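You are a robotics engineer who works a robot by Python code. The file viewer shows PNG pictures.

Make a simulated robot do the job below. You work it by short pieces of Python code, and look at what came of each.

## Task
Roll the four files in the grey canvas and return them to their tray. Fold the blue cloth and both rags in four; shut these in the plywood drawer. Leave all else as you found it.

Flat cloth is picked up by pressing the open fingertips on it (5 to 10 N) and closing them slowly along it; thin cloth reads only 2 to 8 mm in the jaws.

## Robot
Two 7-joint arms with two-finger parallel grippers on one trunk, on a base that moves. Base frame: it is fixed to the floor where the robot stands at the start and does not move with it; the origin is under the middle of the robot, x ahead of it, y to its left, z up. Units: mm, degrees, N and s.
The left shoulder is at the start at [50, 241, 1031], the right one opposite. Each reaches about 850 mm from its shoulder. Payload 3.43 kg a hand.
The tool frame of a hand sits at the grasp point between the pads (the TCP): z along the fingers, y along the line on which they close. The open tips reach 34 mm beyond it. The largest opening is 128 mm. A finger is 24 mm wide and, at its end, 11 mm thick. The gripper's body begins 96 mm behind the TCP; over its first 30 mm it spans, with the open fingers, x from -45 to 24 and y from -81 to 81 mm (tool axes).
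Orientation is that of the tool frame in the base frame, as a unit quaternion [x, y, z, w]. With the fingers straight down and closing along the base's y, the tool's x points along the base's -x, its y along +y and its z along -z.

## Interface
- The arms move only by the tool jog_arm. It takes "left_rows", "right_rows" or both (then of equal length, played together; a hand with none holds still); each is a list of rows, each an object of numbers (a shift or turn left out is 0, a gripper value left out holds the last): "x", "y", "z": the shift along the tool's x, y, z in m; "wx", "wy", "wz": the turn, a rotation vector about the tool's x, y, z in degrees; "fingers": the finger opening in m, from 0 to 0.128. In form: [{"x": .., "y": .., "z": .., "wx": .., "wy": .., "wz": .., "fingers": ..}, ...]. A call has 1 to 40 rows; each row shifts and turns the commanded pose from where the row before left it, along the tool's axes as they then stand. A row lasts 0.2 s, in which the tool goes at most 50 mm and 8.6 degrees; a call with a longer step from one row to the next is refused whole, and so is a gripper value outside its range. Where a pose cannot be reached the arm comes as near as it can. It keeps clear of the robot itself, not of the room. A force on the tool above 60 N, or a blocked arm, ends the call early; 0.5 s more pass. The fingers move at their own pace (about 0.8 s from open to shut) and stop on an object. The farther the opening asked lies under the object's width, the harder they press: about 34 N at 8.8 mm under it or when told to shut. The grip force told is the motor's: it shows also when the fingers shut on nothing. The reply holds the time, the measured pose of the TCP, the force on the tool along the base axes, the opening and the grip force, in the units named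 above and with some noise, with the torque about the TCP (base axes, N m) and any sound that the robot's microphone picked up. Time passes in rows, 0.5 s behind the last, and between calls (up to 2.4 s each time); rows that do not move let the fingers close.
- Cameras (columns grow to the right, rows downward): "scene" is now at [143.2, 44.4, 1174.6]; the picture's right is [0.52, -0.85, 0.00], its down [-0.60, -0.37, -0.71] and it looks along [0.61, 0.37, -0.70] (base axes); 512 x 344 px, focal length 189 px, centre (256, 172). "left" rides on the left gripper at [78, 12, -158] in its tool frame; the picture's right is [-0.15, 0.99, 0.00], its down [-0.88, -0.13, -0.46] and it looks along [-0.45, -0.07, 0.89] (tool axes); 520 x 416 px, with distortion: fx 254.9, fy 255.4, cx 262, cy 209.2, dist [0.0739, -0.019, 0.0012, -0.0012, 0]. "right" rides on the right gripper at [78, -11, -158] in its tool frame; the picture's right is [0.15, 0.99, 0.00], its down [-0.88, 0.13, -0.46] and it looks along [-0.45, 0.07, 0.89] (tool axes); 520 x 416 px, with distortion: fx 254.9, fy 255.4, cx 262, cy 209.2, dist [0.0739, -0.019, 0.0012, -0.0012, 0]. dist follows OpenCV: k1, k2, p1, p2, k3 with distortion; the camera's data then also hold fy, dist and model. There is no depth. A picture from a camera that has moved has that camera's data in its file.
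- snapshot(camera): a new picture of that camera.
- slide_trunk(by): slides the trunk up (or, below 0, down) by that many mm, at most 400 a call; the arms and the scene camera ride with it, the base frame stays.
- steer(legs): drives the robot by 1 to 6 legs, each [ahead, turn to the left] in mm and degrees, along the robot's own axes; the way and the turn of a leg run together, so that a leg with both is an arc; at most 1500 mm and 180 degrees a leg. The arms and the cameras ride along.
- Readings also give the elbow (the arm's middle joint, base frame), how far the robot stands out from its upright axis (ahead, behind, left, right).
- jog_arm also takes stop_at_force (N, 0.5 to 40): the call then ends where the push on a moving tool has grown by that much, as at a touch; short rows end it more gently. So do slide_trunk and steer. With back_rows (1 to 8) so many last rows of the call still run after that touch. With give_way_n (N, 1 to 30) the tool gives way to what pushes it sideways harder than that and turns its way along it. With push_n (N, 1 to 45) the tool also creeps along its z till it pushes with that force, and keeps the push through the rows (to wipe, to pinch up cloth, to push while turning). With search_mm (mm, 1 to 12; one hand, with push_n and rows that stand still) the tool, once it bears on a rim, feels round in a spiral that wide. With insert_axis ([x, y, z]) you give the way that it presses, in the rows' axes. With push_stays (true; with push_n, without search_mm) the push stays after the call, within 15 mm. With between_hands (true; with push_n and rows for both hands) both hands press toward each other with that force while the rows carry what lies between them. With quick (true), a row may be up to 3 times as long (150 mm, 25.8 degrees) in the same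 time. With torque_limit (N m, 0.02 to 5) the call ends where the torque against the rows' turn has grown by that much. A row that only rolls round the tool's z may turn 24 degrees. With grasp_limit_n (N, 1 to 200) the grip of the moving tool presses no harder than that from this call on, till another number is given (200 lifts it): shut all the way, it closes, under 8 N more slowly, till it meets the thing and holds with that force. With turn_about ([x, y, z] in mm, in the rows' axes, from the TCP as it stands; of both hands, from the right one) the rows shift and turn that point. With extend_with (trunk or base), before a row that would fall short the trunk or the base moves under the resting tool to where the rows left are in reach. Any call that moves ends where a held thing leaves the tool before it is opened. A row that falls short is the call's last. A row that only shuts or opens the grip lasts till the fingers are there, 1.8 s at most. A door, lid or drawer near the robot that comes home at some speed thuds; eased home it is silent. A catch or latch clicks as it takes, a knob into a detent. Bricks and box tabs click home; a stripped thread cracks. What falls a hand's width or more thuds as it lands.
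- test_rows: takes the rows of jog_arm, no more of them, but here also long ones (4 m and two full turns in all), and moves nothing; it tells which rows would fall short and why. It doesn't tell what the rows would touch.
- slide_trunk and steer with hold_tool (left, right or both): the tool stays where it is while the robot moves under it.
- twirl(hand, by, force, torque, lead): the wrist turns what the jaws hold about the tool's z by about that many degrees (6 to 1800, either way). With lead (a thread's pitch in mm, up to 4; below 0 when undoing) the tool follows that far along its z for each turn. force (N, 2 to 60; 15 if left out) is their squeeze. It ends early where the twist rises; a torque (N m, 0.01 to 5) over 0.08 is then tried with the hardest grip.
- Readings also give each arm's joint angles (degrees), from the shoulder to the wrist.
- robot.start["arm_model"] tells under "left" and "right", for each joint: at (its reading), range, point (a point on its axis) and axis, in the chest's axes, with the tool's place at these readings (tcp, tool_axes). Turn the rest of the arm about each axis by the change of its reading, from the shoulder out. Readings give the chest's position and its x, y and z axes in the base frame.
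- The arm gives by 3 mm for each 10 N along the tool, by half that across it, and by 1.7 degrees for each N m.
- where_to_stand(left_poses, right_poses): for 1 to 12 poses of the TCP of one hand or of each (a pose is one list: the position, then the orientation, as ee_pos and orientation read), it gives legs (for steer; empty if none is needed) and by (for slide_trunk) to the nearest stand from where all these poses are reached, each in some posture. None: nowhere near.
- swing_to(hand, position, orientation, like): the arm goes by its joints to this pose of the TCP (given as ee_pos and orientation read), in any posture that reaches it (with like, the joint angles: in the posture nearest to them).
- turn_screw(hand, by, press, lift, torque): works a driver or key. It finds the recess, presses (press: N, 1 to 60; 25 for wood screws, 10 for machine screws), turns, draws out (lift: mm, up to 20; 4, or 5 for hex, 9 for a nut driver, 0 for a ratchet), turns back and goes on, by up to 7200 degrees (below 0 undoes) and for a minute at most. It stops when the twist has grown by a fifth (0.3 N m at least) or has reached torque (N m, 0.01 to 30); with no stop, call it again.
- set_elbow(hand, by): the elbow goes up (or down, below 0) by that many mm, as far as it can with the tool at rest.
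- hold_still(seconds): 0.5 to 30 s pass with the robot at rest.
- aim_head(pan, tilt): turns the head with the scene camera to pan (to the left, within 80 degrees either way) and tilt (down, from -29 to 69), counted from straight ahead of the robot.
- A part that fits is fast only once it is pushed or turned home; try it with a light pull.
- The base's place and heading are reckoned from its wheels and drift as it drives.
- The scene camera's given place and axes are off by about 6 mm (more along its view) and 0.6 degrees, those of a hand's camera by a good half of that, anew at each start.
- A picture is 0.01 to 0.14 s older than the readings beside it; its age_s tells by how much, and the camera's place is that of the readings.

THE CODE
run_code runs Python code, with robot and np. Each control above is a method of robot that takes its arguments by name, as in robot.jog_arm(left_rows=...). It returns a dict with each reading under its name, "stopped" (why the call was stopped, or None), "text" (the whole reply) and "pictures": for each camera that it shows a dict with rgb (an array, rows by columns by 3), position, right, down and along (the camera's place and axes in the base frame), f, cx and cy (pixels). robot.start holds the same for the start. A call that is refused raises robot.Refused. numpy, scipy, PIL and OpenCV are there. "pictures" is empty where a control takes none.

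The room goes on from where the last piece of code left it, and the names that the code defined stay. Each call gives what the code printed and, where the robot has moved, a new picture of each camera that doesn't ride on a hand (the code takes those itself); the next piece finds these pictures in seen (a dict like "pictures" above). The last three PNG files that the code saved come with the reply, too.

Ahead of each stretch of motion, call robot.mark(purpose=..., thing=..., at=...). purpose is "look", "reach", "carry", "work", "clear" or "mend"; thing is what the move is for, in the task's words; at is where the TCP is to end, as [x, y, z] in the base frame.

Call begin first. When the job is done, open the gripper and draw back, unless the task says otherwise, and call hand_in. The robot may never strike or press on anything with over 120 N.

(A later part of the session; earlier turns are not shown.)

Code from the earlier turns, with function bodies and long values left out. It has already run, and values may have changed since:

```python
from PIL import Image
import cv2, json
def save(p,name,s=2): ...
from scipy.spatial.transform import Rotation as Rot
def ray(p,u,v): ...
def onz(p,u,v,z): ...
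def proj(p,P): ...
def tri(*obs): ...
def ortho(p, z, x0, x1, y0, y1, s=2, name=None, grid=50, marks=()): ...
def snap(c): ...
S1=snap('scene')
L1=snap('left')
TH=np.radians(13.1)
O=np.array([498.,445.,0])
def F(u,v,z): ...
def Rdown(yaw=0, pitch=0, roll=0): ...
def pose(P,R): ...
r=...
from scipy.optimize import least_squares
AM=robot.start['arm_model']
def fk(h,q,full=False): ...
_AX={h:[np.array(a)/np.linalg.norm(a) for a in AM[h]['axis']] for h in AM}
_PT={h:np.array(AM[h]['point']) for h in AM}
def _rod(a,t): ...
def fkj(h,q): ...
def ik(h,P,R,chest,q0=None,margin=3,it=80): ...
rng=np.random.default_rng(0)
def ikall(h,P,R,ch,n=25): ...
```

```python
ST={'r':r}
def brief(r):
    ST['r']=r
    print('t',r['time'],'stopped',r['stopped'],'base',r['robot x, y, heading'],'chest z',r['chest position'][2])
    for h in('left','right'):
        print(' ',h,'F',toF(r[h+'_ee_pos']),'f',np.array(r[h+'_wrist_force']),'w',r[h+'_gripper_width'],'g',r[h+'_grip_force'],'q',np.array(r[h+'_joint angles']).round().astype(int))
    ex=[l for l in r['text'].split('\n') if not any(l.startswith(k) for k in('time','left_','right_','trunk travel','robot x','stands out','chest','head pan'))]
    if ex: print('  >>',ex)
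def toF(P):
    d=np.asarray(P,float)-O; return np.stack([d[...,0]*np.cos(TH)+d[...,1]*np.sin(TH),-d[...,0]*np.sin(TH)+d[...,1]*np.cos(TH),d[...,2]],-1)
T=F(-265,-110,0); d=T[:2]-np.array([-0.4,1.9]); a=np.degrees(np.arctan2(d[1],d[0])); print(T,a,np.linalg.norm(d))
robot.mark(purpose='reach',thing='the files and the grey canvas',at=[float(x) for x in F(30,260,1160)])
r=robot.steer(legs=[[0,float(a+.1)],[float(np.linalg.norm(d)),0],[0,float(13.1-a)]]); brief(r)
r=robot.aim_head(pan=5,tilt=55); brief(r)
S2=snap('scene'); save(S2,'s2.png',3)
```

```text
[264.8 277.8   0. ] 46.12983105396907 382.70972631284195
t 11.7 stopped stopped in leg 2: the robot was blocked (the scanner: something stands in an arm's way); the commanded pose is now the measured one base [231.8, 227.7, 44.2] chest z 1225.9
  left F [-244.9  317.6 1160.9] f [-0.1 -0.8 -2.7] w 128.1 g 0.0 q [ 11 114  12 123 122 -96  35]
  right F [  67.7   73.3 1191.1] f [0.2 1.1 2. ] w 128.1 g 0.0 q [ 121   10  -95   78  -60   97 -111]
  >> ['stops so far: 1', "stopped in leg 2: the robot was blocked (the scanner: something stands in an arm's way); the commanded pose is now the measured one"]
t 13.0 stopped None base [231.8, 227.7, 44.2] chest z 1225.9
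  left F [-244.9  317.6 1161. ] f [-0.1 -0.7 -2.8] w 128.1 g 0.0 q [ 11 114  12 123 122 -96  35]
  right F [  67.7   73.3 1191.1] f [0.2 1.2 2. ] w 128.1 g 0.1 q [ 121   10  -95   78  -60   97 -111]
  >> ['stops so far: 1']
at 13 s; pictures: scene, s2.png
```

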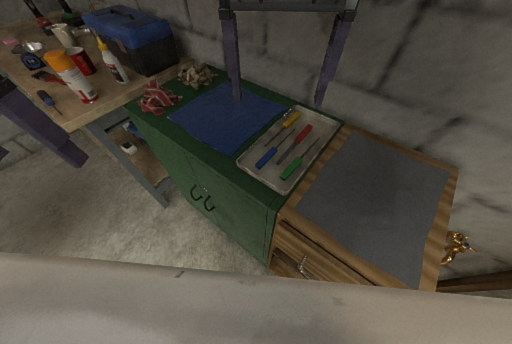

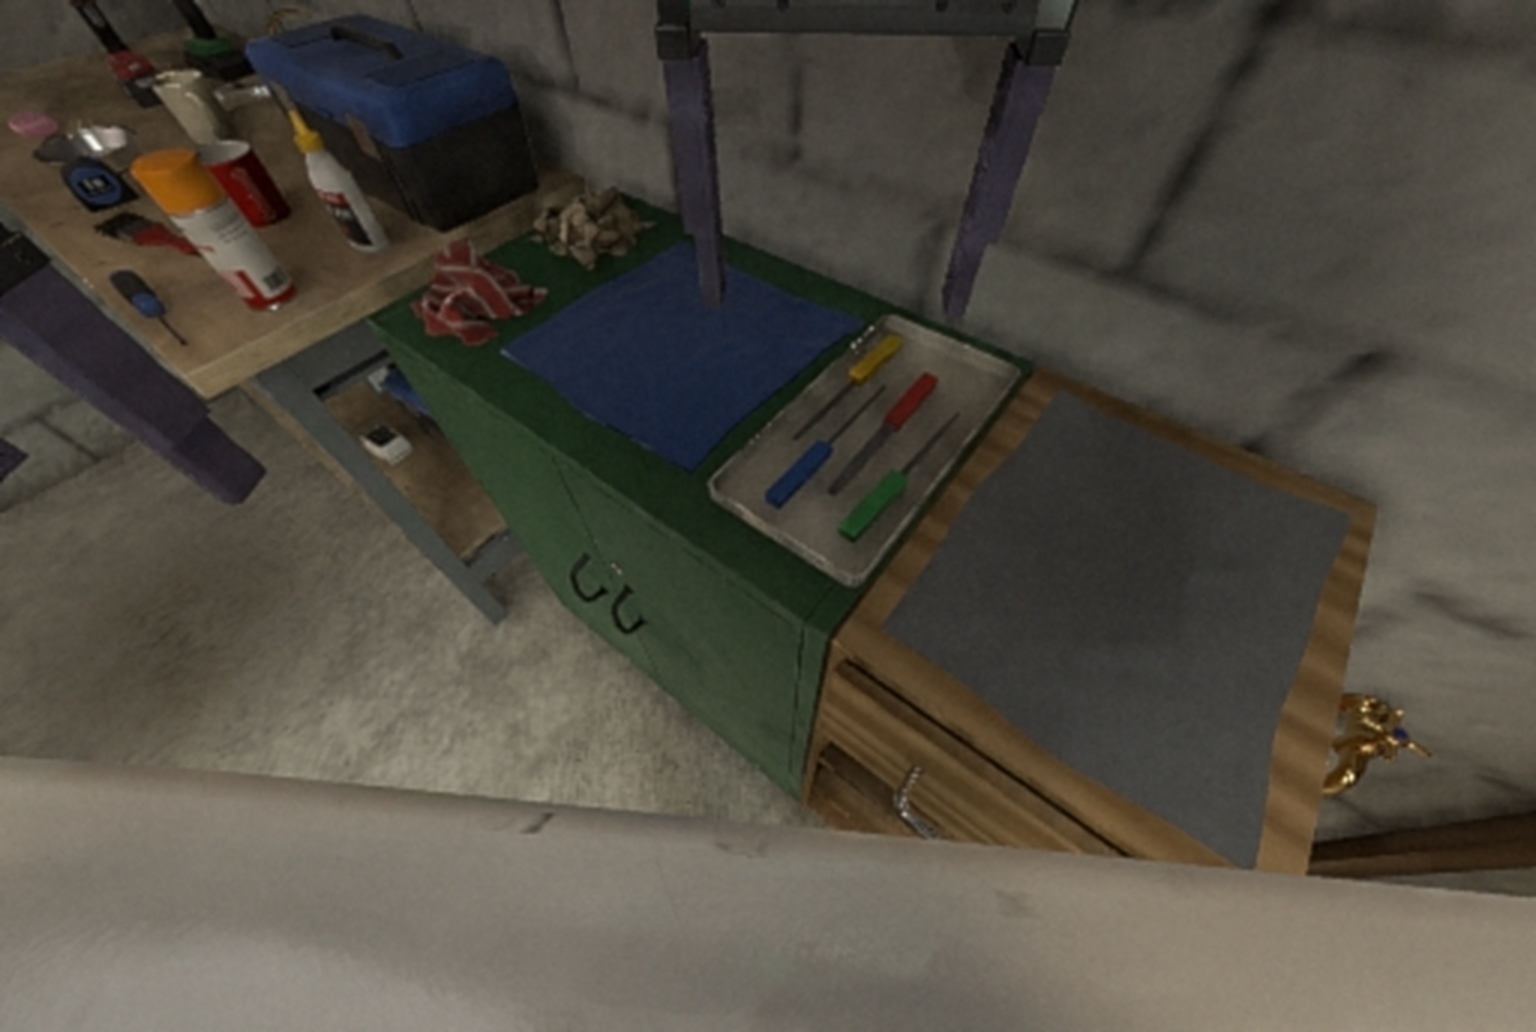

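```python
robot.mark(purpose='look',thing='the wall above the cabinet',at=[float(x) for x in r['right_ee_pos']])
r=robot.aim_head(pan=-15,tilt=10); brief(r)
S3=snap('scene'); save(S3,'s3.png',3)
print(r['text'])
```

```text
t 14.5 stopped None base [231.8, 227.7, 44.2] chest z 1225.9
  left F [-245.   317.6 1161. ] f [-0.1 -0.8 -2.7] w 128.1 g 0.1 q [ 11 114  12 123 122 -96  35]
  right F [  67.7   73.3 1191.1] f [0.2 1.2 2. ] w 128.1 g 0.0 q [ 121   10  -95   78  -60   97 -111]
  >> ['stops so far: 1']
time: 14.5
left_ee_pos: [187.4, 698.8, 1161.0]
left_orientation: [-0.376, 0.927, 0.001, -0.001]
left_wrist_force: [-0.1, -0.8, -2.7]
left_torque: [0.07, -0.1, 0.05]
left_gripper_width: 128.1
left_grip_force: 0.1
left_joint angles: [10.8, 113.6, 12.4, 122.7, 122.4, -96.0, 34.7]
left_elbow: [-102.0, 633.0, 1355.0]
right_ee_pos: [547.3, 531.7, 1191.1]
right_orientation: [-0.377, 0.926, 0.0, 0.0]
right_wrist_force: [0.2, 1.2, 2.0]
right_torque: [-0.35, 0.05, -0.05]
right_gripper_width: 128.1
right_grip_force: 0.0
right_joint angles: [120.9, 9.5, -95.1, 77.9, -60.2, 96.6, -111.3]
right_elbow: [647.0, 252.0, 1383.0]
trunk travel left (down, up): [-397.0, 4.0]
robot x, y, heading: [231.8, 227.7, 44.2]
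stands out: [480.0, 280.0, 600.0, 330.0]
chest position: [230.4, 226.4, 1225.9]
chest axes: [[0.7163, 0.6978, 0.0], [-0.6978, 0.7163, 0.0], [0.0, 0.0, 1.0]]
head pan, tilt: [-15.0, 10.0]
stops so far: 1
at 15 s; pictures: scene, s3.png
```

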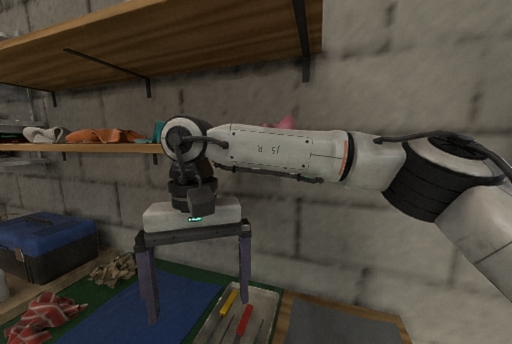

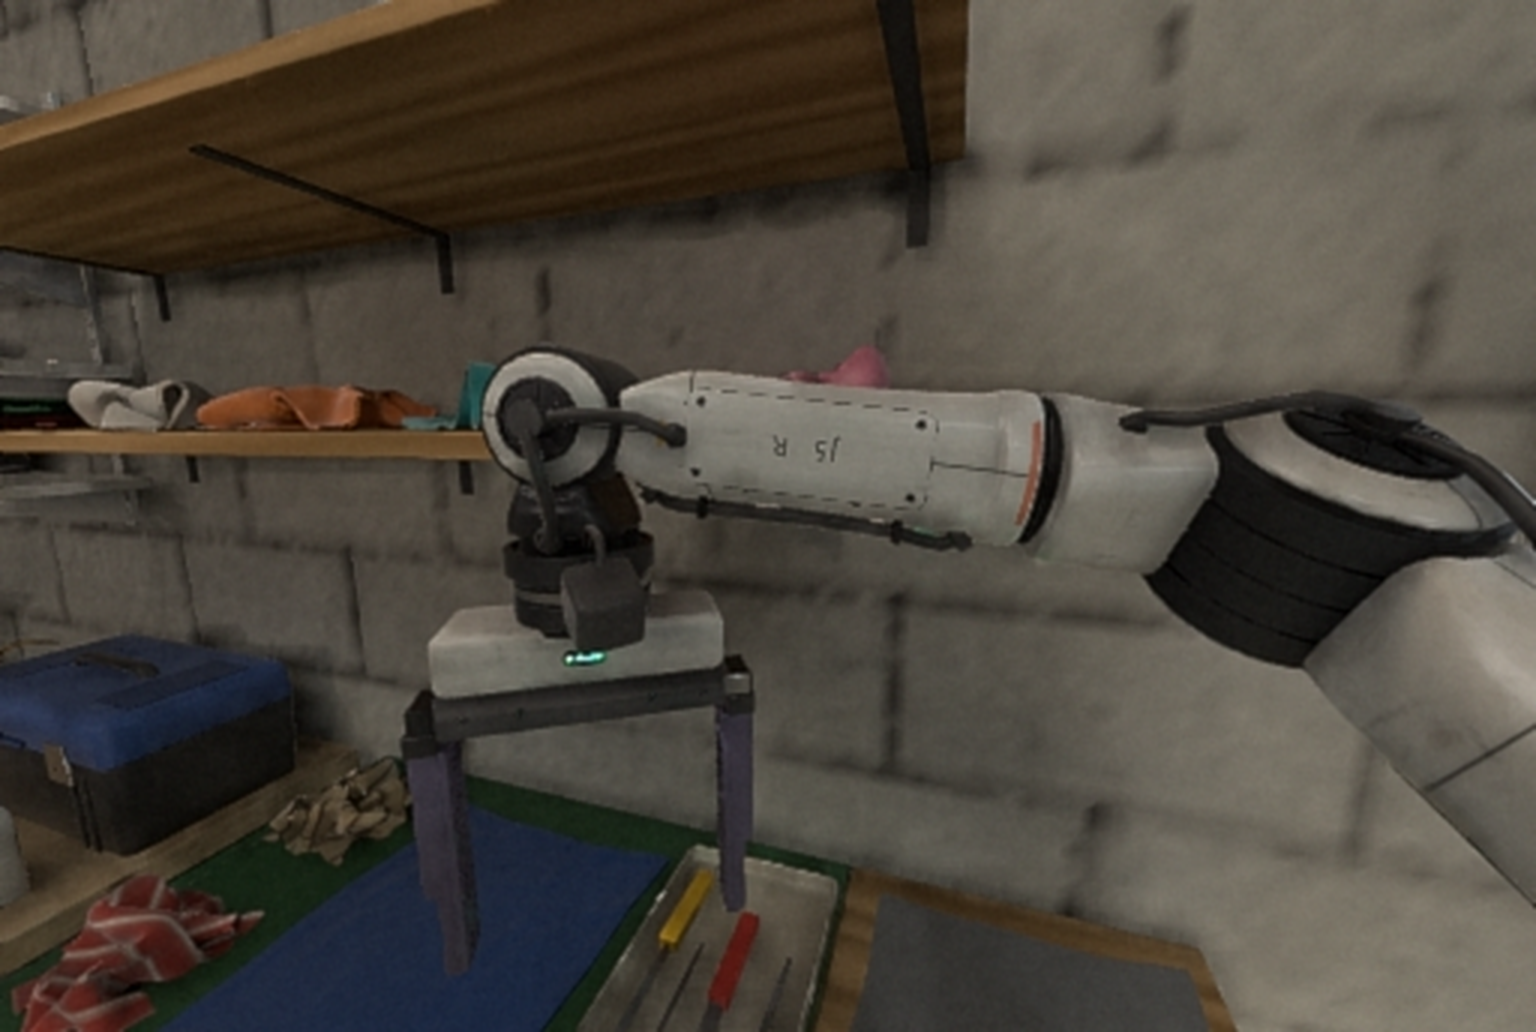

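```python
def onu(p,u_,v_,U):
    o,d=ray(p,u_,v_); of=toF(o); df=toF(o+d)-of; return of+df*(U-of[0])/df[0]
print(toF(S3['position']))
print('upper shelf wall right end',onu(S3,965/3,158/3,440),'br',onu(S3,445/3,235/3,440),onu(S3,447/3,292/3,440),onu(S3,917/3,245/3,440),onu(S3,163/3,275/3,440))
zu=onu(S3,965/3,158/3,440)[2]
print('upper front',toF(onz(S3,2/3,152/3,zu)),toF(onz(S3,490/3,1/3,zu)),'bracket tip',toF(onz(S3,195/3,150/3,zu-5)))
for U in(130,170,200,250):
    print(U,'lower front top/bottom',onu(S3,470/3,432/3,U),onu(S3,470/3,460/3,U),onu(S3,10/3,432/3,U),onu(S3,10/3,452/3,U))
print('lower bracket bottom',onu(S3,467/3,493/3,440),onu(S1,408/3,6/3,440),onu(S1,793/3,8/3,440))
ortho(S2,900,200,1100,0,1300,s=1,name='o2.png',grid=100)
```

```text
[-155.5  -88.7 1427.6]
upper shelf wall right end [ 440.  -104.6 1661.1] br [ 440.   490.1 1643.9] [ 440.   495.  1578.8] [ 440.   -65.1 1589.5] [ 440.  1003.8 1631.5]
upper front [ 187.9  725.1 1661.1] [ 154.7  166.1 1661.1] bracket tip [ 224.9  540.4 1656.1]
130 lower front top/bottom [ 130.   183.7 1418.3] [ 130.   185.6 1401.2] [ 130.   658.6 1414.8] [ 130.   665.2 1397.9]
170 lower front top/bottom [ 170.   221.8 1417. ] [ 170.   224.  1397.5] [ 170.   763.3 1413. ] [ 170.   770.8 1393.8]
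200 lower front top/bottom [ 200.   250.4 1416.1] [ 200.   252.8 1394.7] [ 200.   841.8 1411.7] [ 200.   850.  1390.7]
250 lower front top/bottom [ 250.   298.1 1414.4] [ 250.   300.8 1390.1] [ 250.   972.7 1409.5] [ 250.   982.  1385.5]
lower bracket bottom [ 440.   492.9 1329.3] [ 440.   521.6 1317.6] [ 440.   -53.7 1324.3]
at 15 s; pictures: o2.png
```

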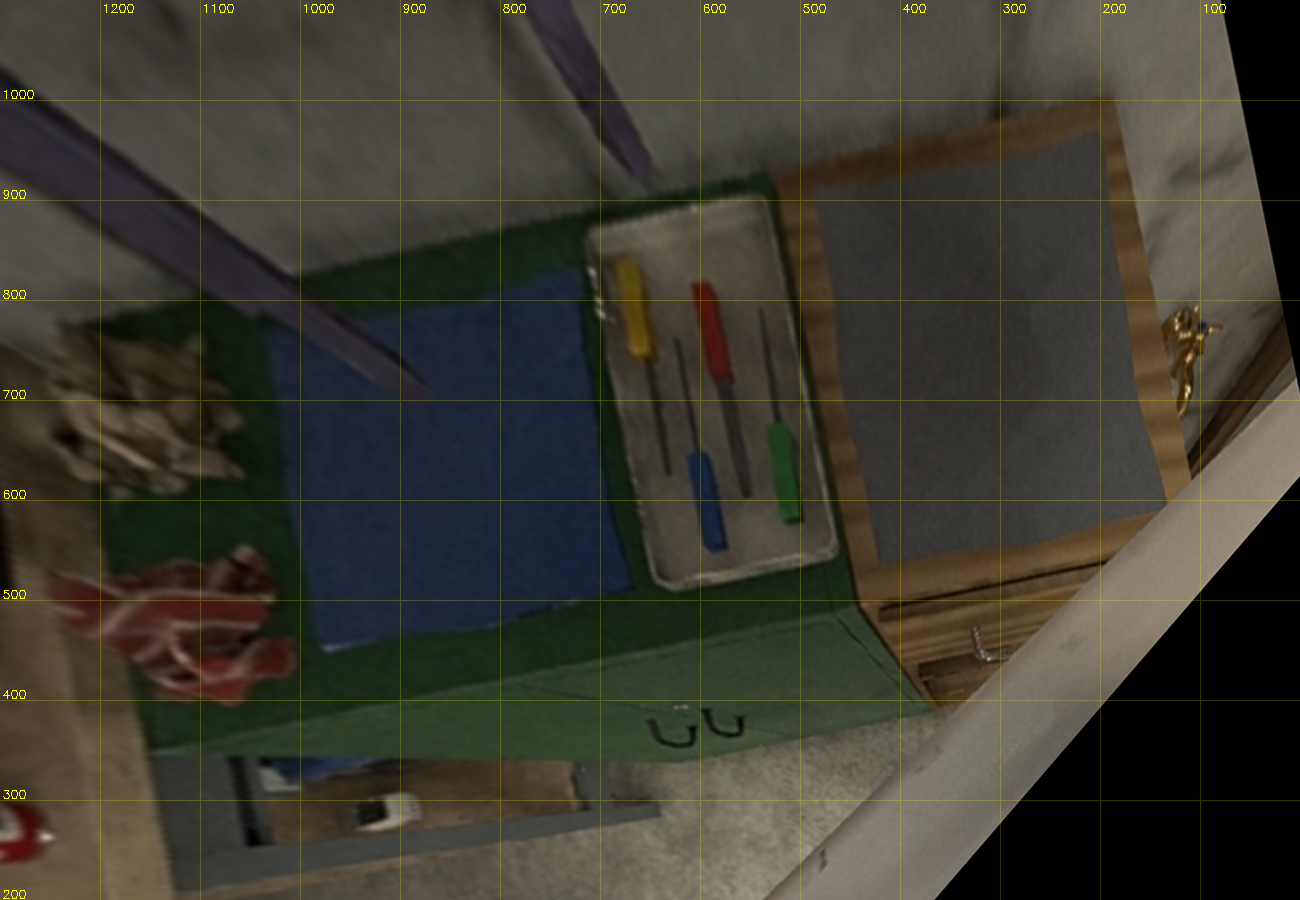

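```python
from scipy.spatial.transform import Slerp
from scipy.ndimage import gaussian_filter1d
def cur(h):
    r=ST['r']; return np.array(r[h+'_ee_pos'],float),Rot.from_quat(r[h+'_orientation'])
def RF(yaw=0,pitch=0,roll=0):
    # yaw of the hand about its own axis; pitch>0: fingers point to the wall; roll>0: fingers point left (furniture frame)
    return Rot.from_euler('z',TH)*Rot.from_euler('y',-pitch,degrees=True)*Rot.from_euler('x',roll,degrees=True)*Rot.from_euler('z',yaw,degrees=True)*Rot.from_quat([0,1,0,0])
def plan(paths,v=160,w=35,smooth=0.12,nmin=2,ramp=0.5):
    # paths: {hand:[(P,R,fingers),...]} equal numbers of waypoints; None keeps the last value
    W={}
    for h,wp in paths.items():
        P,R=cur(h); g=None; L=[(P,R,ST['r'][h+'_gripper_width']/1000)]
        for x in wp:
            x=tuple(x)+(None,)*(3-len(x))
            L.append((L[-1][0] if x[0] is None else np.array(x[0],float),L[-1][1] if x[1] is None else x[1],None if x[2] is None else x[2]/1000))
        W[h]=L
    n=len(next(iter(W.values())))
    dt=[max(0.1,*[max(np.linalg.norm(L[i+1][0]-L[i][0])/v,np.degrees((L[i][1].inv()*L[i+1][1]).magnitude())/w) for L in W.values()]) for i in range(n-1)]
    tk=np.r_[0,np.cumsum(dt)]; T=tk[-1]
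    N=max(nmin,int(np.ceil((T+min(ramp,T))/0.2)))
    tt=(np.arange(N)+.5)*0.2; vel=np.clip(np.minimum(tt,N*.2-tt)/max(ramp,1e-3),0,1); s=np.cumsum(vel)/vel.sum()*T
    out={}
    for h,L in W.items():
        fine=np.linspace(0,T,401); PP=np.stack([np.interp(fine,tk,[x[0][k] for x in L]) for k in range(3)],1)
        if smooth and n>2:
            sg=min(smooth/(T/400),100); ext=np.vstack([2*PP[0]-PP[:0:-1],PP,2*PP[-1]-PP[-2::-1]]); PP=gaussian_filter1d(ext,sg,axis=0)[400:801]
        Ps=np.stack([np.interp(s,fine,PP[:,k]) for k in range(3)],1)
        Rs=Slerp(tk,Rot.concatenate([x[1] for x in L]))(np.clip(s,0,T))
        gs=[]
        for si in s:
            i=min(n-1,int(np.searchsorted(tk,si-1e-9))); i=max(i,1); g=None
            for j in range(1,i+1):
                if L[j][2] is not None: g=L[j][2]
            gs.append(g)
        out[h]=(Ps,Rs,gs)
    return out
def torows(h,Ps,Rs,gs):
    P,R=cur(h); rows=[]
    for i in range(len(Ps)):
        d=R.inv().apply(Ps[i]-P)/1000; w=np.degrees((R.inv()*Rs[i]).as_rotvec())
        row=dict(x=float(d[0]),y=float(d[1]),z=float(d[2]),wx=float(w[0]),wy=float(w[1]),wz=float(w[2]))
        if gs[i] is not None: row['fingers']=float(np.clip(gs[i],0,.128))
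        rows.append(row); P=Ps[i]; R=Rs[i]
    return rows
def go(left=None,right=None,v=160,w=35,smooth=0.12,ramp=0.5,test=False,quiet=False,**kw):
    paths={h:x for h,x in(('left',left),('right',right)) if x is not None}
    pl=plan(paths,v,w,smooth,ramp=ramp); rows={h+'_rows':torows(h,*pl[h]) for h in pl}
    N=len(next(iter(rows.values())))
    if test:
        t=robot.test_rows(**{k:x[:40] for k,x in rows.items()}); print(N,'rows;',t['text']); return t
    for a in range(0,N,40):
        r=robot.jog_arm(**{k:x[a:a+40] for k,x in rows.items()},**kw); ST['r']=r
        if r['stopped']: break
    if not quiet or r['stopped']: brief(r)
    for h in pl:
        e=cur(h)[0]-pl[h][0][-1]
        if np.linalg.norm(e)>3: print('  !',h,'off by',e)
    return r
def mark(p,t,P): robot.mark(purpose=p,thing=t,at=[float(x) for x in P])
def chest():
    r=ST['r']; return np.array(r['chest position']),r['robot x, y, heading'][2]
cp,hd=chest(); Rc=Rot.from_euler('z',hd,degrees=True)
P=cp+Rc.apply([330,-250,0]); P[2]=1060
print(toF(P))
Pm=cur('right')[0]*.6+P*.4; Pm[2]=1090
wp=[(Pm,Rdown(hd-30),None),(P,Rdown(hd-70),40)]
go(right=wp,test=True)
```

```text
[ 101.5 -195.9 1060. ]
13 rows; every row is in reach
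at 15 s; pictures: scene
```

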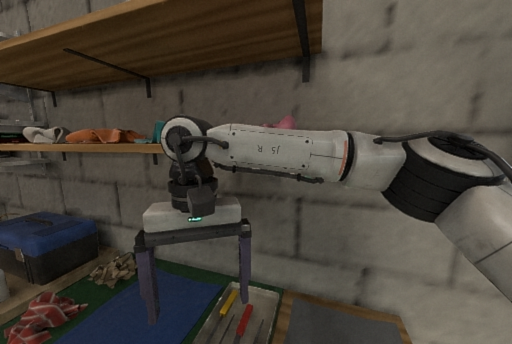

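```python
mark('reach','the grey canvas',P)
go(right=wp)
x,y,hd=ST['r']['robot x, y, heading']
r=robot.steer(legs=[[50,0],[0,float(13.1-hd)]]); brief(r)
r=robot.aim_head(pan=5,tilt=52); brief(r)
print(toF([*r['robot x, y, heading'][:2],0]))
S4=snap('scene'); save(S4,'s4.png',3)
def orthoF(p,z,u0,u1,v0,v1,s=2,name=None,grid=50,marks=(),gain=1.0):
    H=int((u1-u0)*s); W=int((v1-v0)*s)
    U=u1-(np.arange(H)+.5)/s; V=v1-(np.arange(W)+.5)/s
    UU,VV=np.meshgrid(U,V,indexing='ij')
    P=np.stack([O[0]+UU*np.cos(TH)-VV*np.sin(TH),O[1]+UU*np.sin(TH)+VV*np.cos(TH),np.full_like(UU,z)],-1)
    uv=np.nan_to_num(proj(p,P),nan=-99).astype(np.float32)
    im=cv2.remap(p['rgb'],uv[...,0]-.5,uv[...,1]-.5,cv2.INTER_CUBIC)
    im=np.ascontiguousarray(np.clip(im*gain,0,255).astype(np.uint8))
    if grid:
        ov=im.copy()
        us=range(int(np.ceil(u0/grid)*grid),int(u1),grid); vs=range(int(np.ceil(v0/grid)*grid),int(v1),grid)
        for x in us: r=int((u1-x)*s); cv2.line(ov,(0,r),(W,r),(255,255,0),1)
        for y in vs: c=int((v1-y)*s); cv2.line(ov,(c,0),(c,H),(255,255,0),1)
        im=cv2.addWeighted(im,.82,ov,.18,0)
        for x in us: r=int((u1-x)*s); cv2.putText(im,str(x),(2,r-2),0,.45,(255,255,0),1)
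        for y in vs: c=int((v1-y)*s); cv2.putText(im,str(y),(c+2,12),0,.45,(255,255,0),1)
    for m in marks: cv2.circle(im,(int((v1-m[1])*s),int((u1-m[0])*s)),4,(255,0,255),1)
    if name: Image.fromarray(im).save(name)
    return im
orthoF(S4,900,-50,480,-380,300,s=2,name='o4.png',gain=1.5);
```

```text
t 17.6 stopped None base [231.8, 227.7, 44.2] chest z 1225.9
  left F [-244.9  317.6 1161. ] f [-0.3 -0.2 -2. ] w 128.1 g 0.0 q [ 11 114  12 123 122 -96  35]
  right F [ 101.9 -195.8 1059.6] f [-1.3  2.   1. ] w 40.2 g 0.0 q [ 128   63 -117  131  -73   85  -47]
  >> ["right joints allow a turn about the tool's z of: [220.0, -120.0]", 'stops so far: 1']
t 20.0 stopped stopped in leg 1: the robot was blocked (the scanner: something stands in the base's way); the commanded pose is now the measured one base [237.6, 238.0, 44.2] chest z 1225.9
  left F [-232.8  325.1 1161. ] f [-0.4 -0.4 -1.9] w 128.1 g 0.0 q [ 11 114  12 123 122 -96  35]
  right F [ 113.8 -188.1 1060. ] f [-0.5  0.   2.1] w 40.2 g 0.1 q [ 128   63 -117  131  -73   85  -47]
  >> ['stops so far: 2', "stopped in leg 1: the robot was blocked (the scanner: something stands in the base's way); the commanded pose is now the measured one"]
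t 21.5 stopped None base [237.6, 238.0, 44.2] chest z 1225.9
  left F [-232.8  325.1 1161. ] f [-0.5 -0.3 -1.9] w 128.1 g 0.1 q [ 11 114  12 123 122 -96  35]
  right F [ 113.8 -188.1 1060. ] f [-0.4  0.   2. ] w 40.2 g 0.1 q [ 128   63 -117  131  -73   85  -47]
  >> ['stops so far: 2']
[-300.5 -142.6    0. ]
at 22 s; pictures: scene, s4.png, o4.png
```

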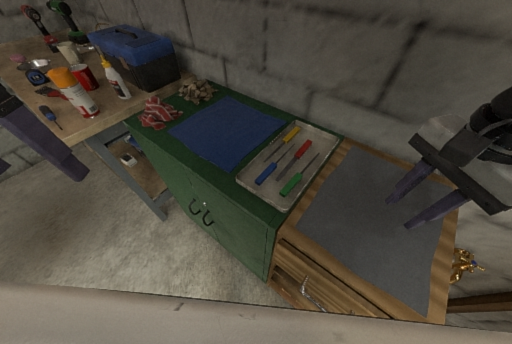

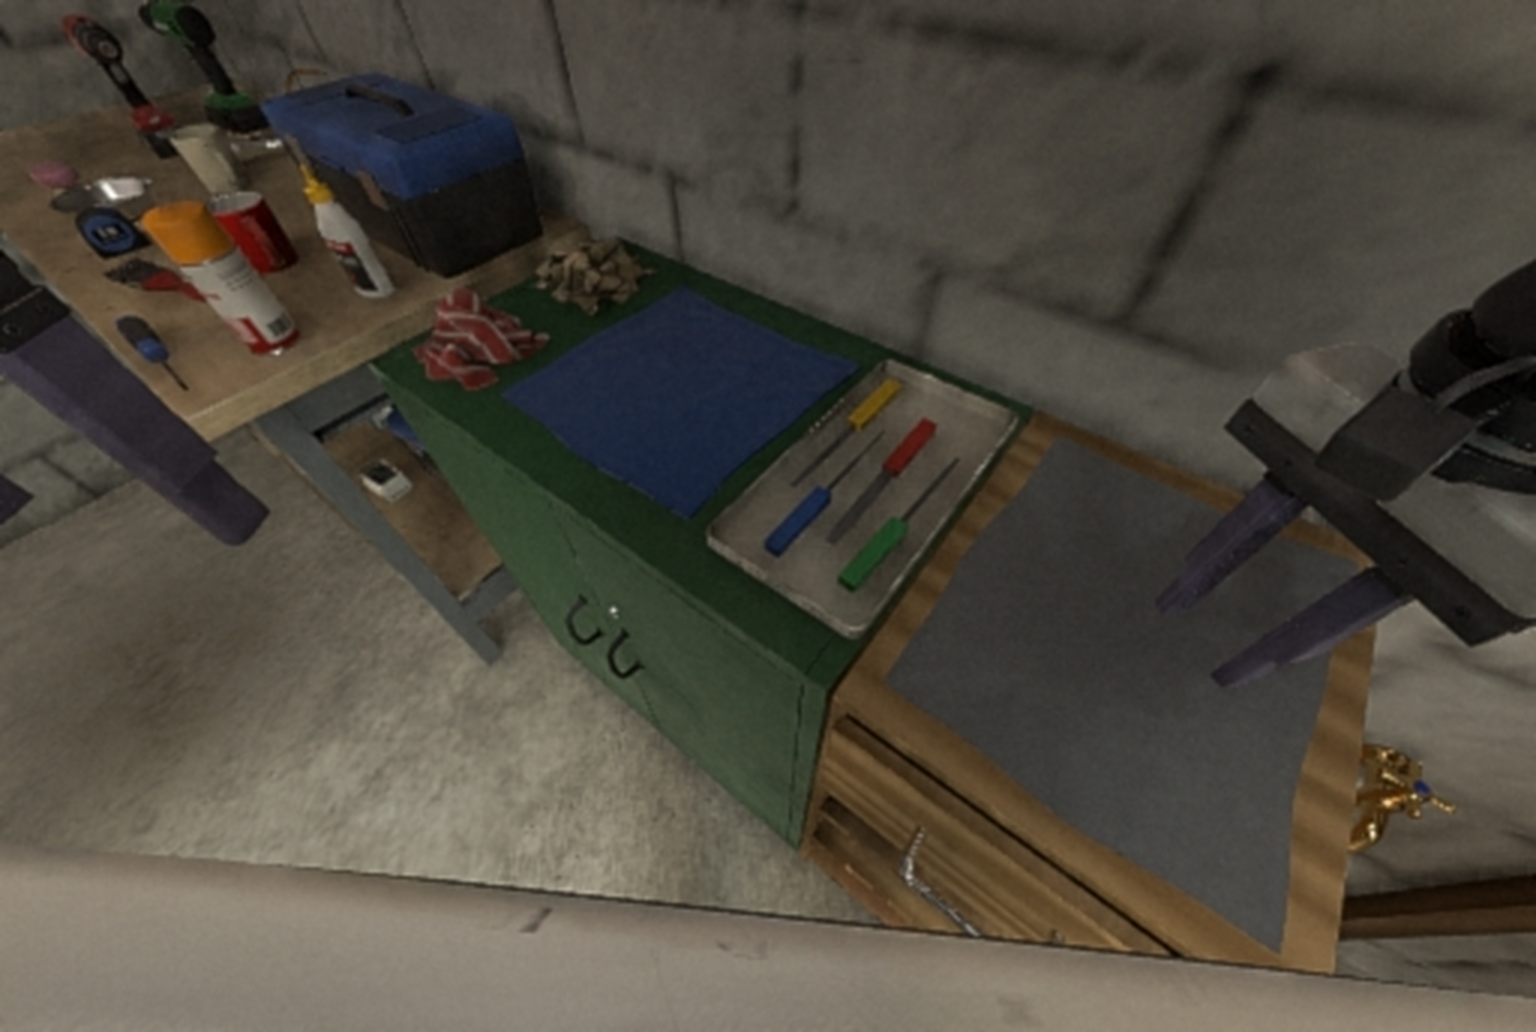

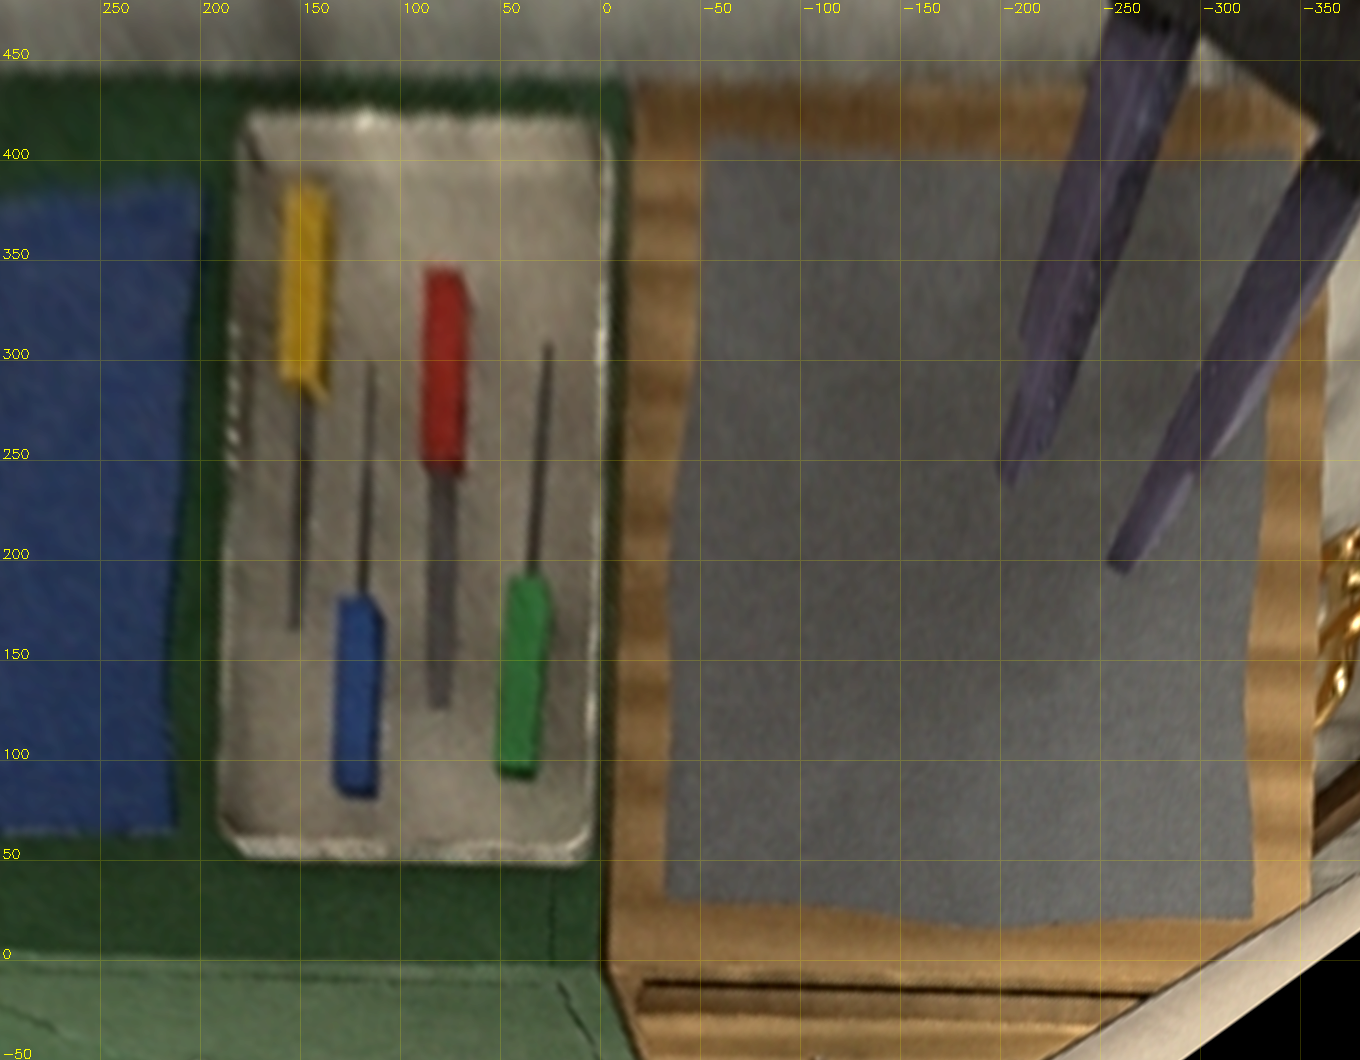

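```python
r=robot.steer(legs=[[0,-32.3]]); brief(r)
print(toF([*r['robot x, y, heading'][:2],0]), r['stands out'])
S4=snap('scene'); save(S4,'s4.png',3)
orthoF(S4,900,-50,480,-380,300,s=2,name='o4.png',gain=1.5);
```

```text
t 23.8 stopped None base [237.8, 235.4, 12.4] chest z 1225.9
  left F [   4.6  220.3 1160.9] f [ 0.3 -0.5 -2.1] w 128.1 g 0.1 q [ 11 114  12 123 122 -96  35]
  right F [  29.6 -398.4 1059.9] f [ 0.6 -0.4  1.5] w 40.2 g 0.1 q [ 128   63 -117  131  -73   85  -47]
  >> ['stops so far: 2']
[-300.9 -145.2    0. ] [400.0, 280.0, 600.0, 580.0]
at 24 s; pictures: scene, s4.png, o4.png
```

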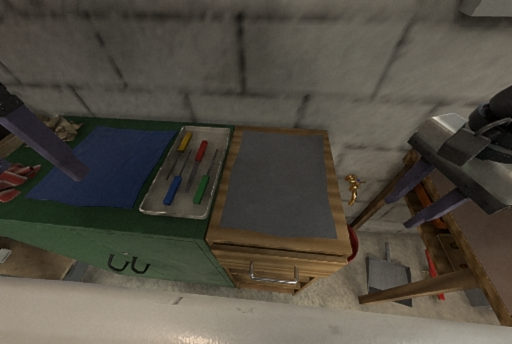

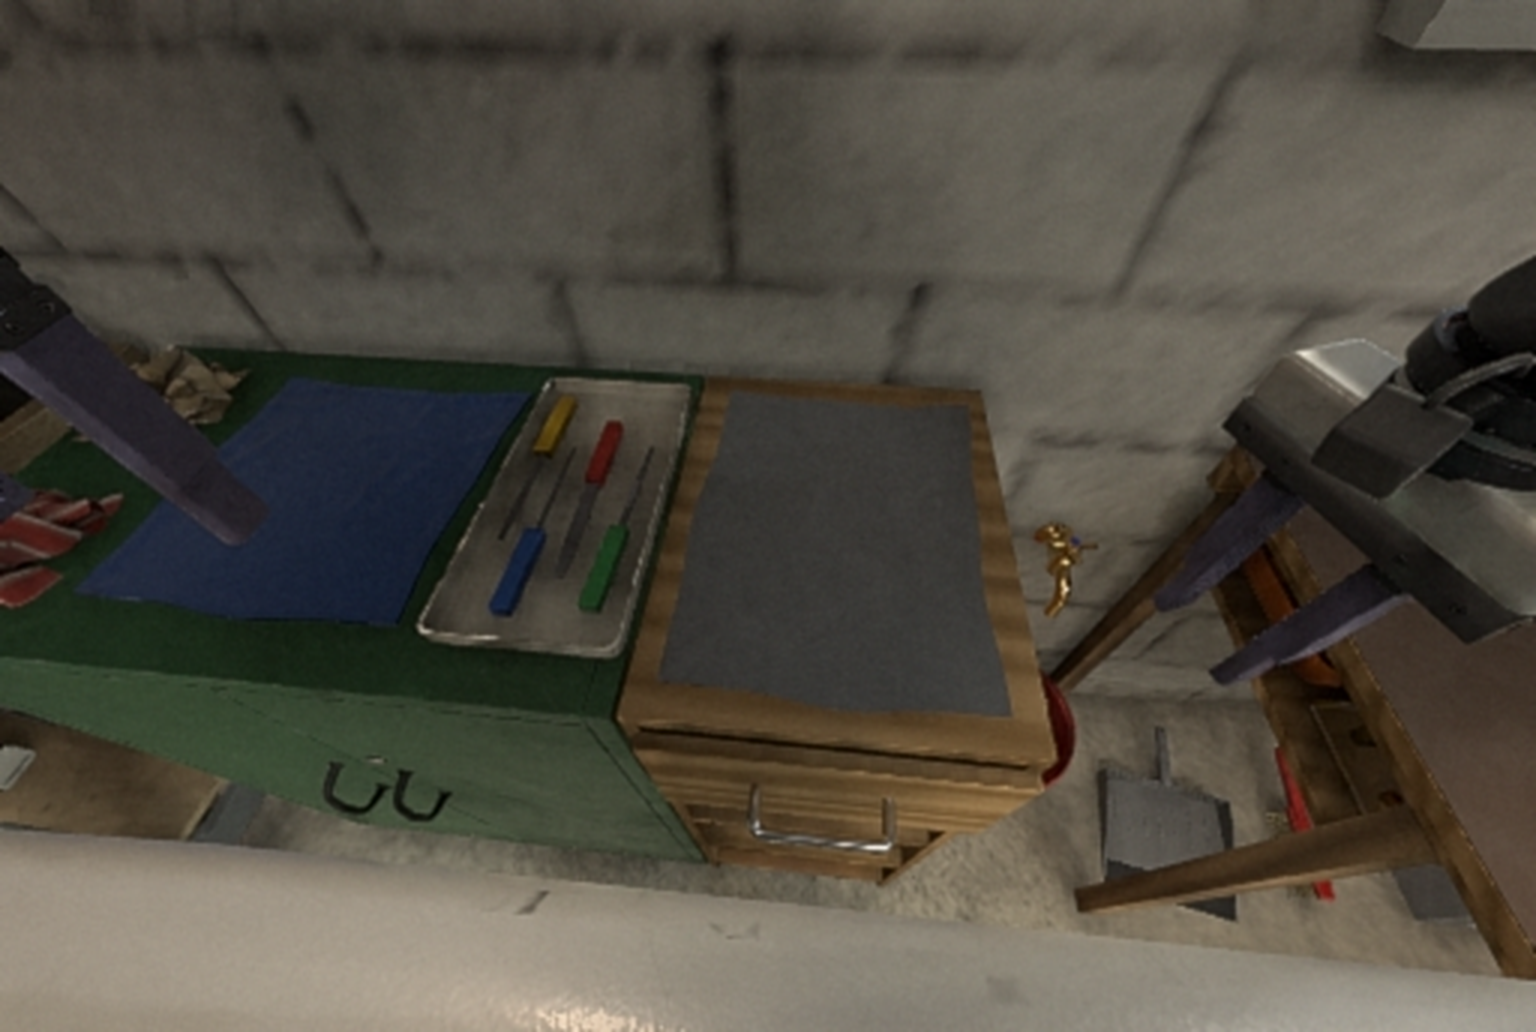

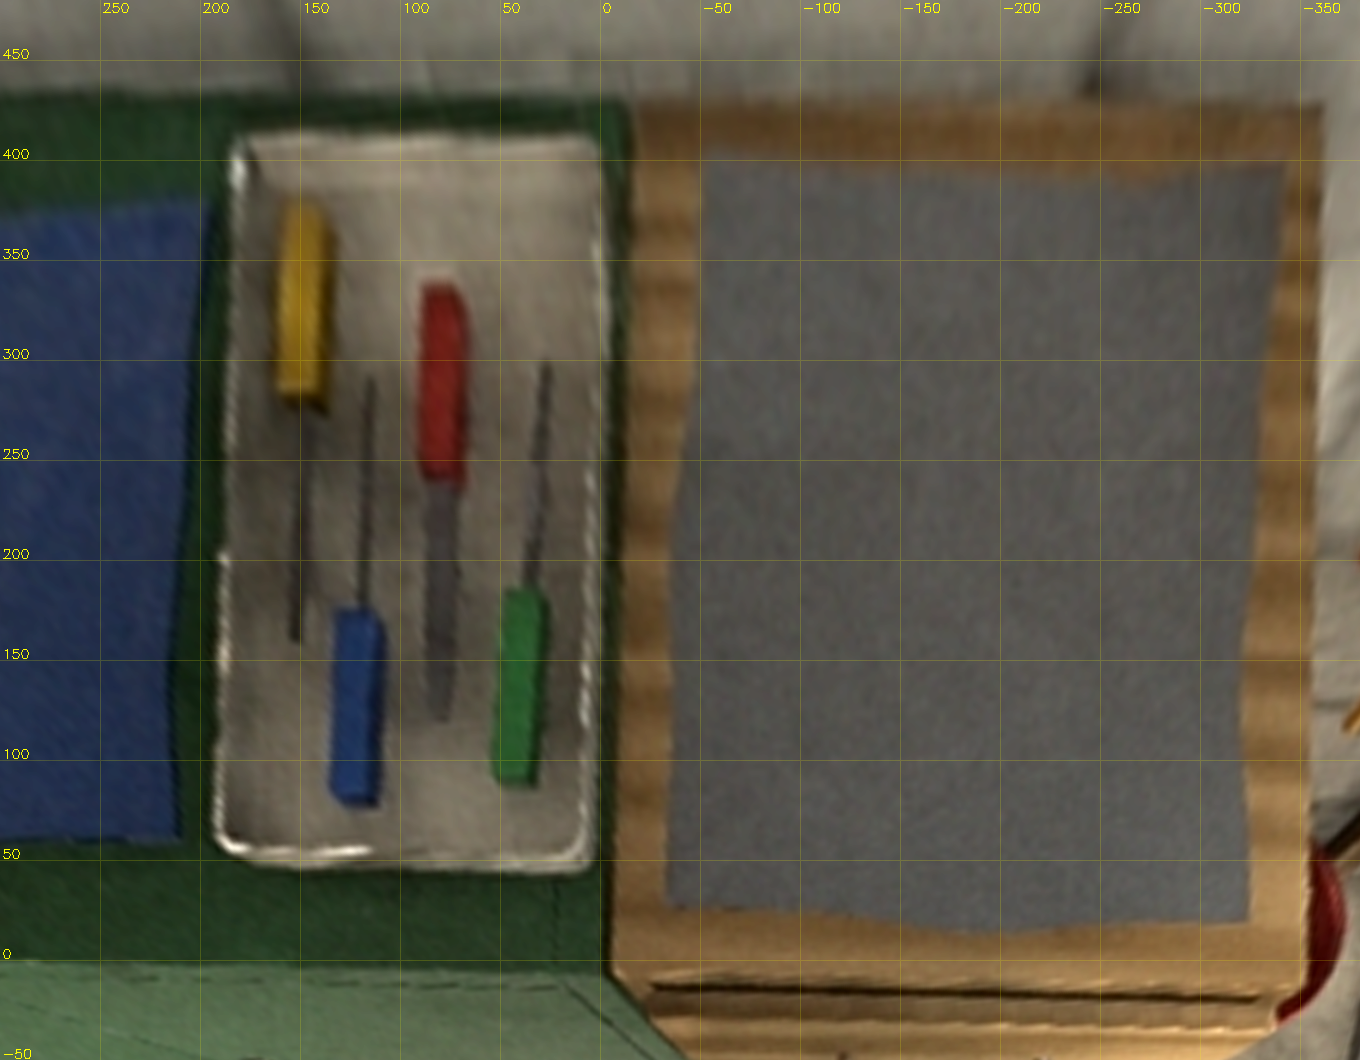

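```python
O=F(-6,-5,0); TH=np.radians(12.0)
orthoF(S4,900,-50,480,-380,300,s=2,name='o4.png',gain=1.5);
print(toF(chest()[0]),chest()[1])
def armpts(h,q,ch=None):
    ch=ch or chest(); P,T,J,pts=fkj(h,q); Rc=Rot.from_euler('z',ch[1],degrees=True)
    f=lambda x: toF(ch[0]+Rc.apply(x))
    return f(P),f(pts[3]),f(pts[5])
o=ikall('left',F(150,45,1010),RF(0),chest(),40)
for t in o[:8]: print(round(t[0]),t[1],armpts('left',t[1]))
q0=np.array(ST['r']['left_joint angles'])
q1=[t[1] for t in o if t[1][5]<0 and t[1][4]>0][0]
for s in np.linspace(0,1,9): print(armpts('left',q0+(q1-q0)*s))
```

```text
[-289.1 -145.3 1225.9] 12.4
32 [ 104.4   43.5 -104.4  107.1  -81.3   82.8 -118.6] (array([ 150.,   45., 1010.]), array([ -10.2,  297. , 1280.3]), array([ 150. ,   44.9, 1246. ]))
15 [ 125.5   34.6 -132.3  107.1  114.   -64.4   55.7] (array([ 150.,   45., 1010.]), array([ -19.4,  261.4, 1368. ]), array([ 150.1,   45.1, 1246. ]))
13 [  78.5   42.9  -71.8  107.1   84.9 -102.3   62. ] (array([ 150.,   45., 1010.]), array([  -5.6,  294.7, 1184. ]), array([ 150.1,   45.1, 1246. ]))
7 [  71.6   40.7  -62.9  107.1   80.6 -108.    61.2] (array([ 150.,   45., 1010.]), array([  -5.3,  286.4, 1156.5]), array([ 150.1,   45.1, 1246. ]))
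7 [  71.    40.5  -62.2  107.1   80.2 -108.5   61.1] (array([ 150. ,   45. , 1010.1]), array([  -5.2,  285.5, 1154.3]), array([ 150.1,   45. , 1246.1]))
6 [  70.9   40.4  -62.   107.1  -99.9  108.6 -118.9] (array([ 150.,   45., 1010.]), array([  -5.2,  285.3, 1153.7]), array([ 149.9,   44.9, 1246. ]))
6 [  70.5   40.3  -61.5  107.1 -100.1  108.9 -119. ] (array([ 150.,   45., 1010.]), array([  -5.2,  284.7, 1152.2]), array([ 150. ,   44.9, 1246. ]))
6 [  70.1   40.1  -60.9  107.1   79.5 -109.3   60.9] (array([ 150.,   45., 1010.]), array([  -5.2,  284. , 1150.3]), array([ 150.1,   45.1, 1246. ]))
(array([   7.3,  224.8, 1161.3]), array([-247.6,  378.5, 1355.3]), array([   7.2,  224.5, 1397.3]))
(array([  20.9,  221.2, 1129.9]), array([-255.3,  397.7, 1299.1]), array([  11.7,  273.6, 1359.8]))
(array([  42.9,  191.9, 1099.7]), array([-236.9,  406. , 1247.3]), array([  31.5,  288.6, 1314.7]))
(array([  67. ,  142.2, 1076.8]), array([-197.1,  403.3, 1210.7]), array([  63.7,  268.7, 1276. ]))
(array([  85.2,   83.2, 1060.9]), array([-144.7,  390.2, 1197.3]), array([  97.9,  221.3, 1251.8]))
(array([  94.9,   29.9, 1046.3]), array([ -90.9,  367.8, 1210. ]), array([ 123.8,  159.6, 1241.3]))
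(array([ 101.8,   -1.7, 1028.3]), array([ -46.6,  337.7, 1247.1]), array([ 137.6,  100.3, 1238.1]))
(array([ 117.5,    1.4, 1010.9]), array([ -20.9,  301.7, 1302.7]), array([ 143.9,   58.6, 1238.3]))
(array([ 150.,   45., 1010.]), array([ -19.4,  261.4, 1368. ]), array([ 150.1,   45.1, 1246. ]))
at 24 s; pictures: o4.png
```

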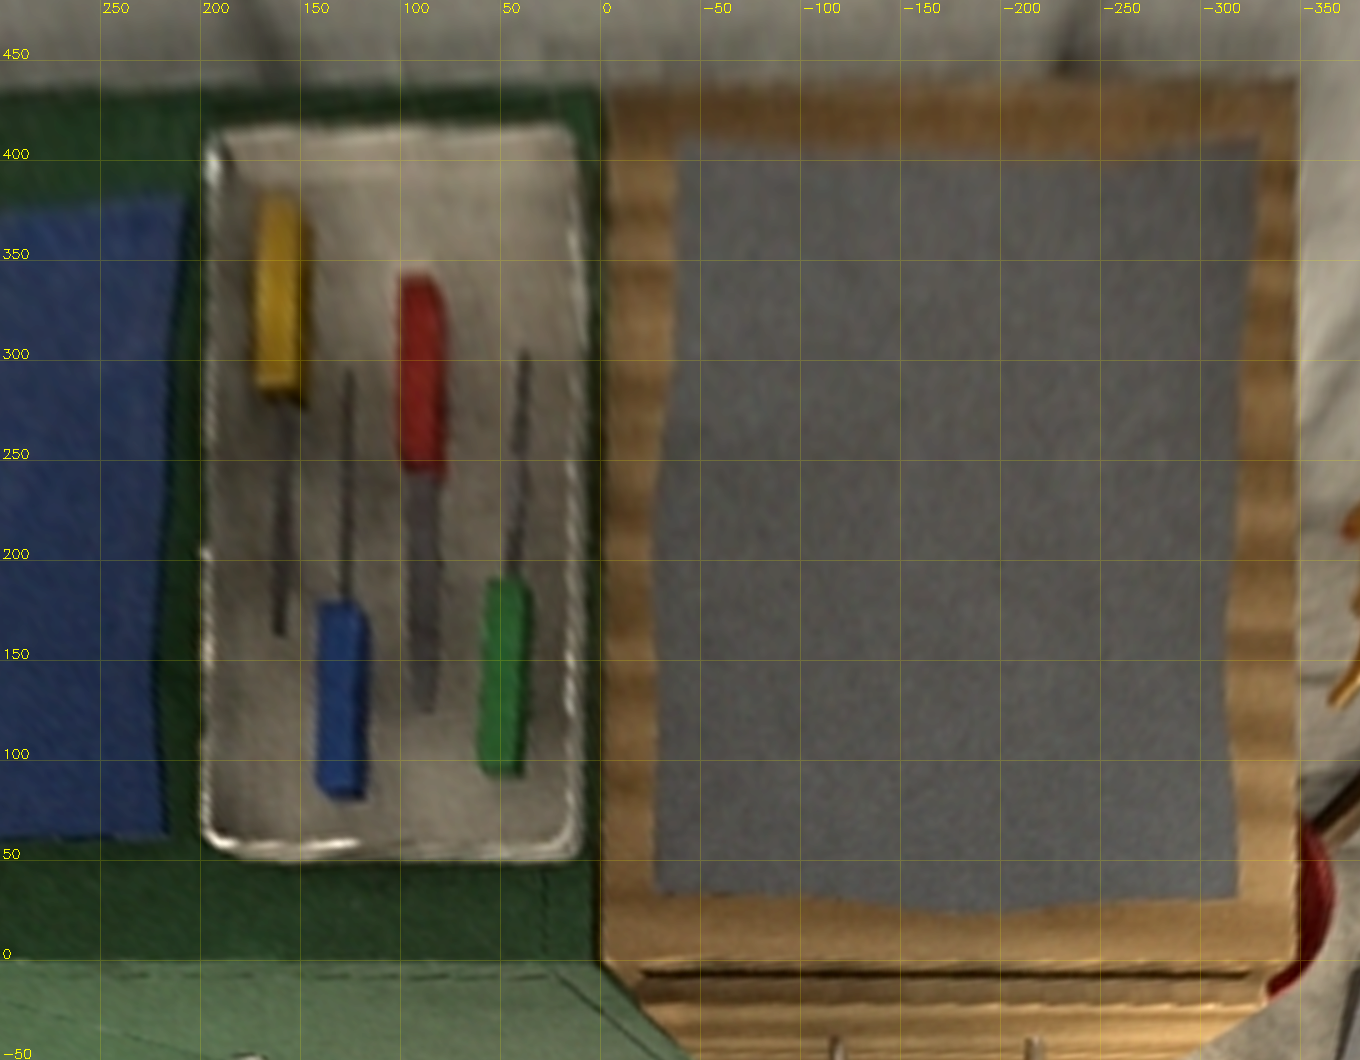

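```python
P=F(165,48,1010)
mark('reach','the green file',F(170,48,935))
r=robot.swing_to(hand='left',position=[float(x) for x in P],orientation=[float(x) for x in RF(0).as_quat()],like=[96,44,-94,105,95,-89,61]); brief(r)
L=snap('left'); save(L,'l.png'); LA=L
orthoF(L,915,0,300,-100,250,s=3,name='ol.png',gain=1.2,grid=25);
```

```text
t 27.3 stopped None base [237.8, 235.5, 12.4] chest z 1225.4
  left F [ 164.9   48.4 1010.6] f [-0.4 -1.  -0.5] w 128.1 g 0.1 q [ 94  43 -91 103  93 -91  59]
  right F [  43.  -392.6 1060.1] f [-2.   0.9  1.2] w 40.2 g 0.1 q [ 128   63 -116  131  -73   85  -47]
  >> ['stops so far: 2']
at 27 s; pictures: scene, l.png, ol.png
```

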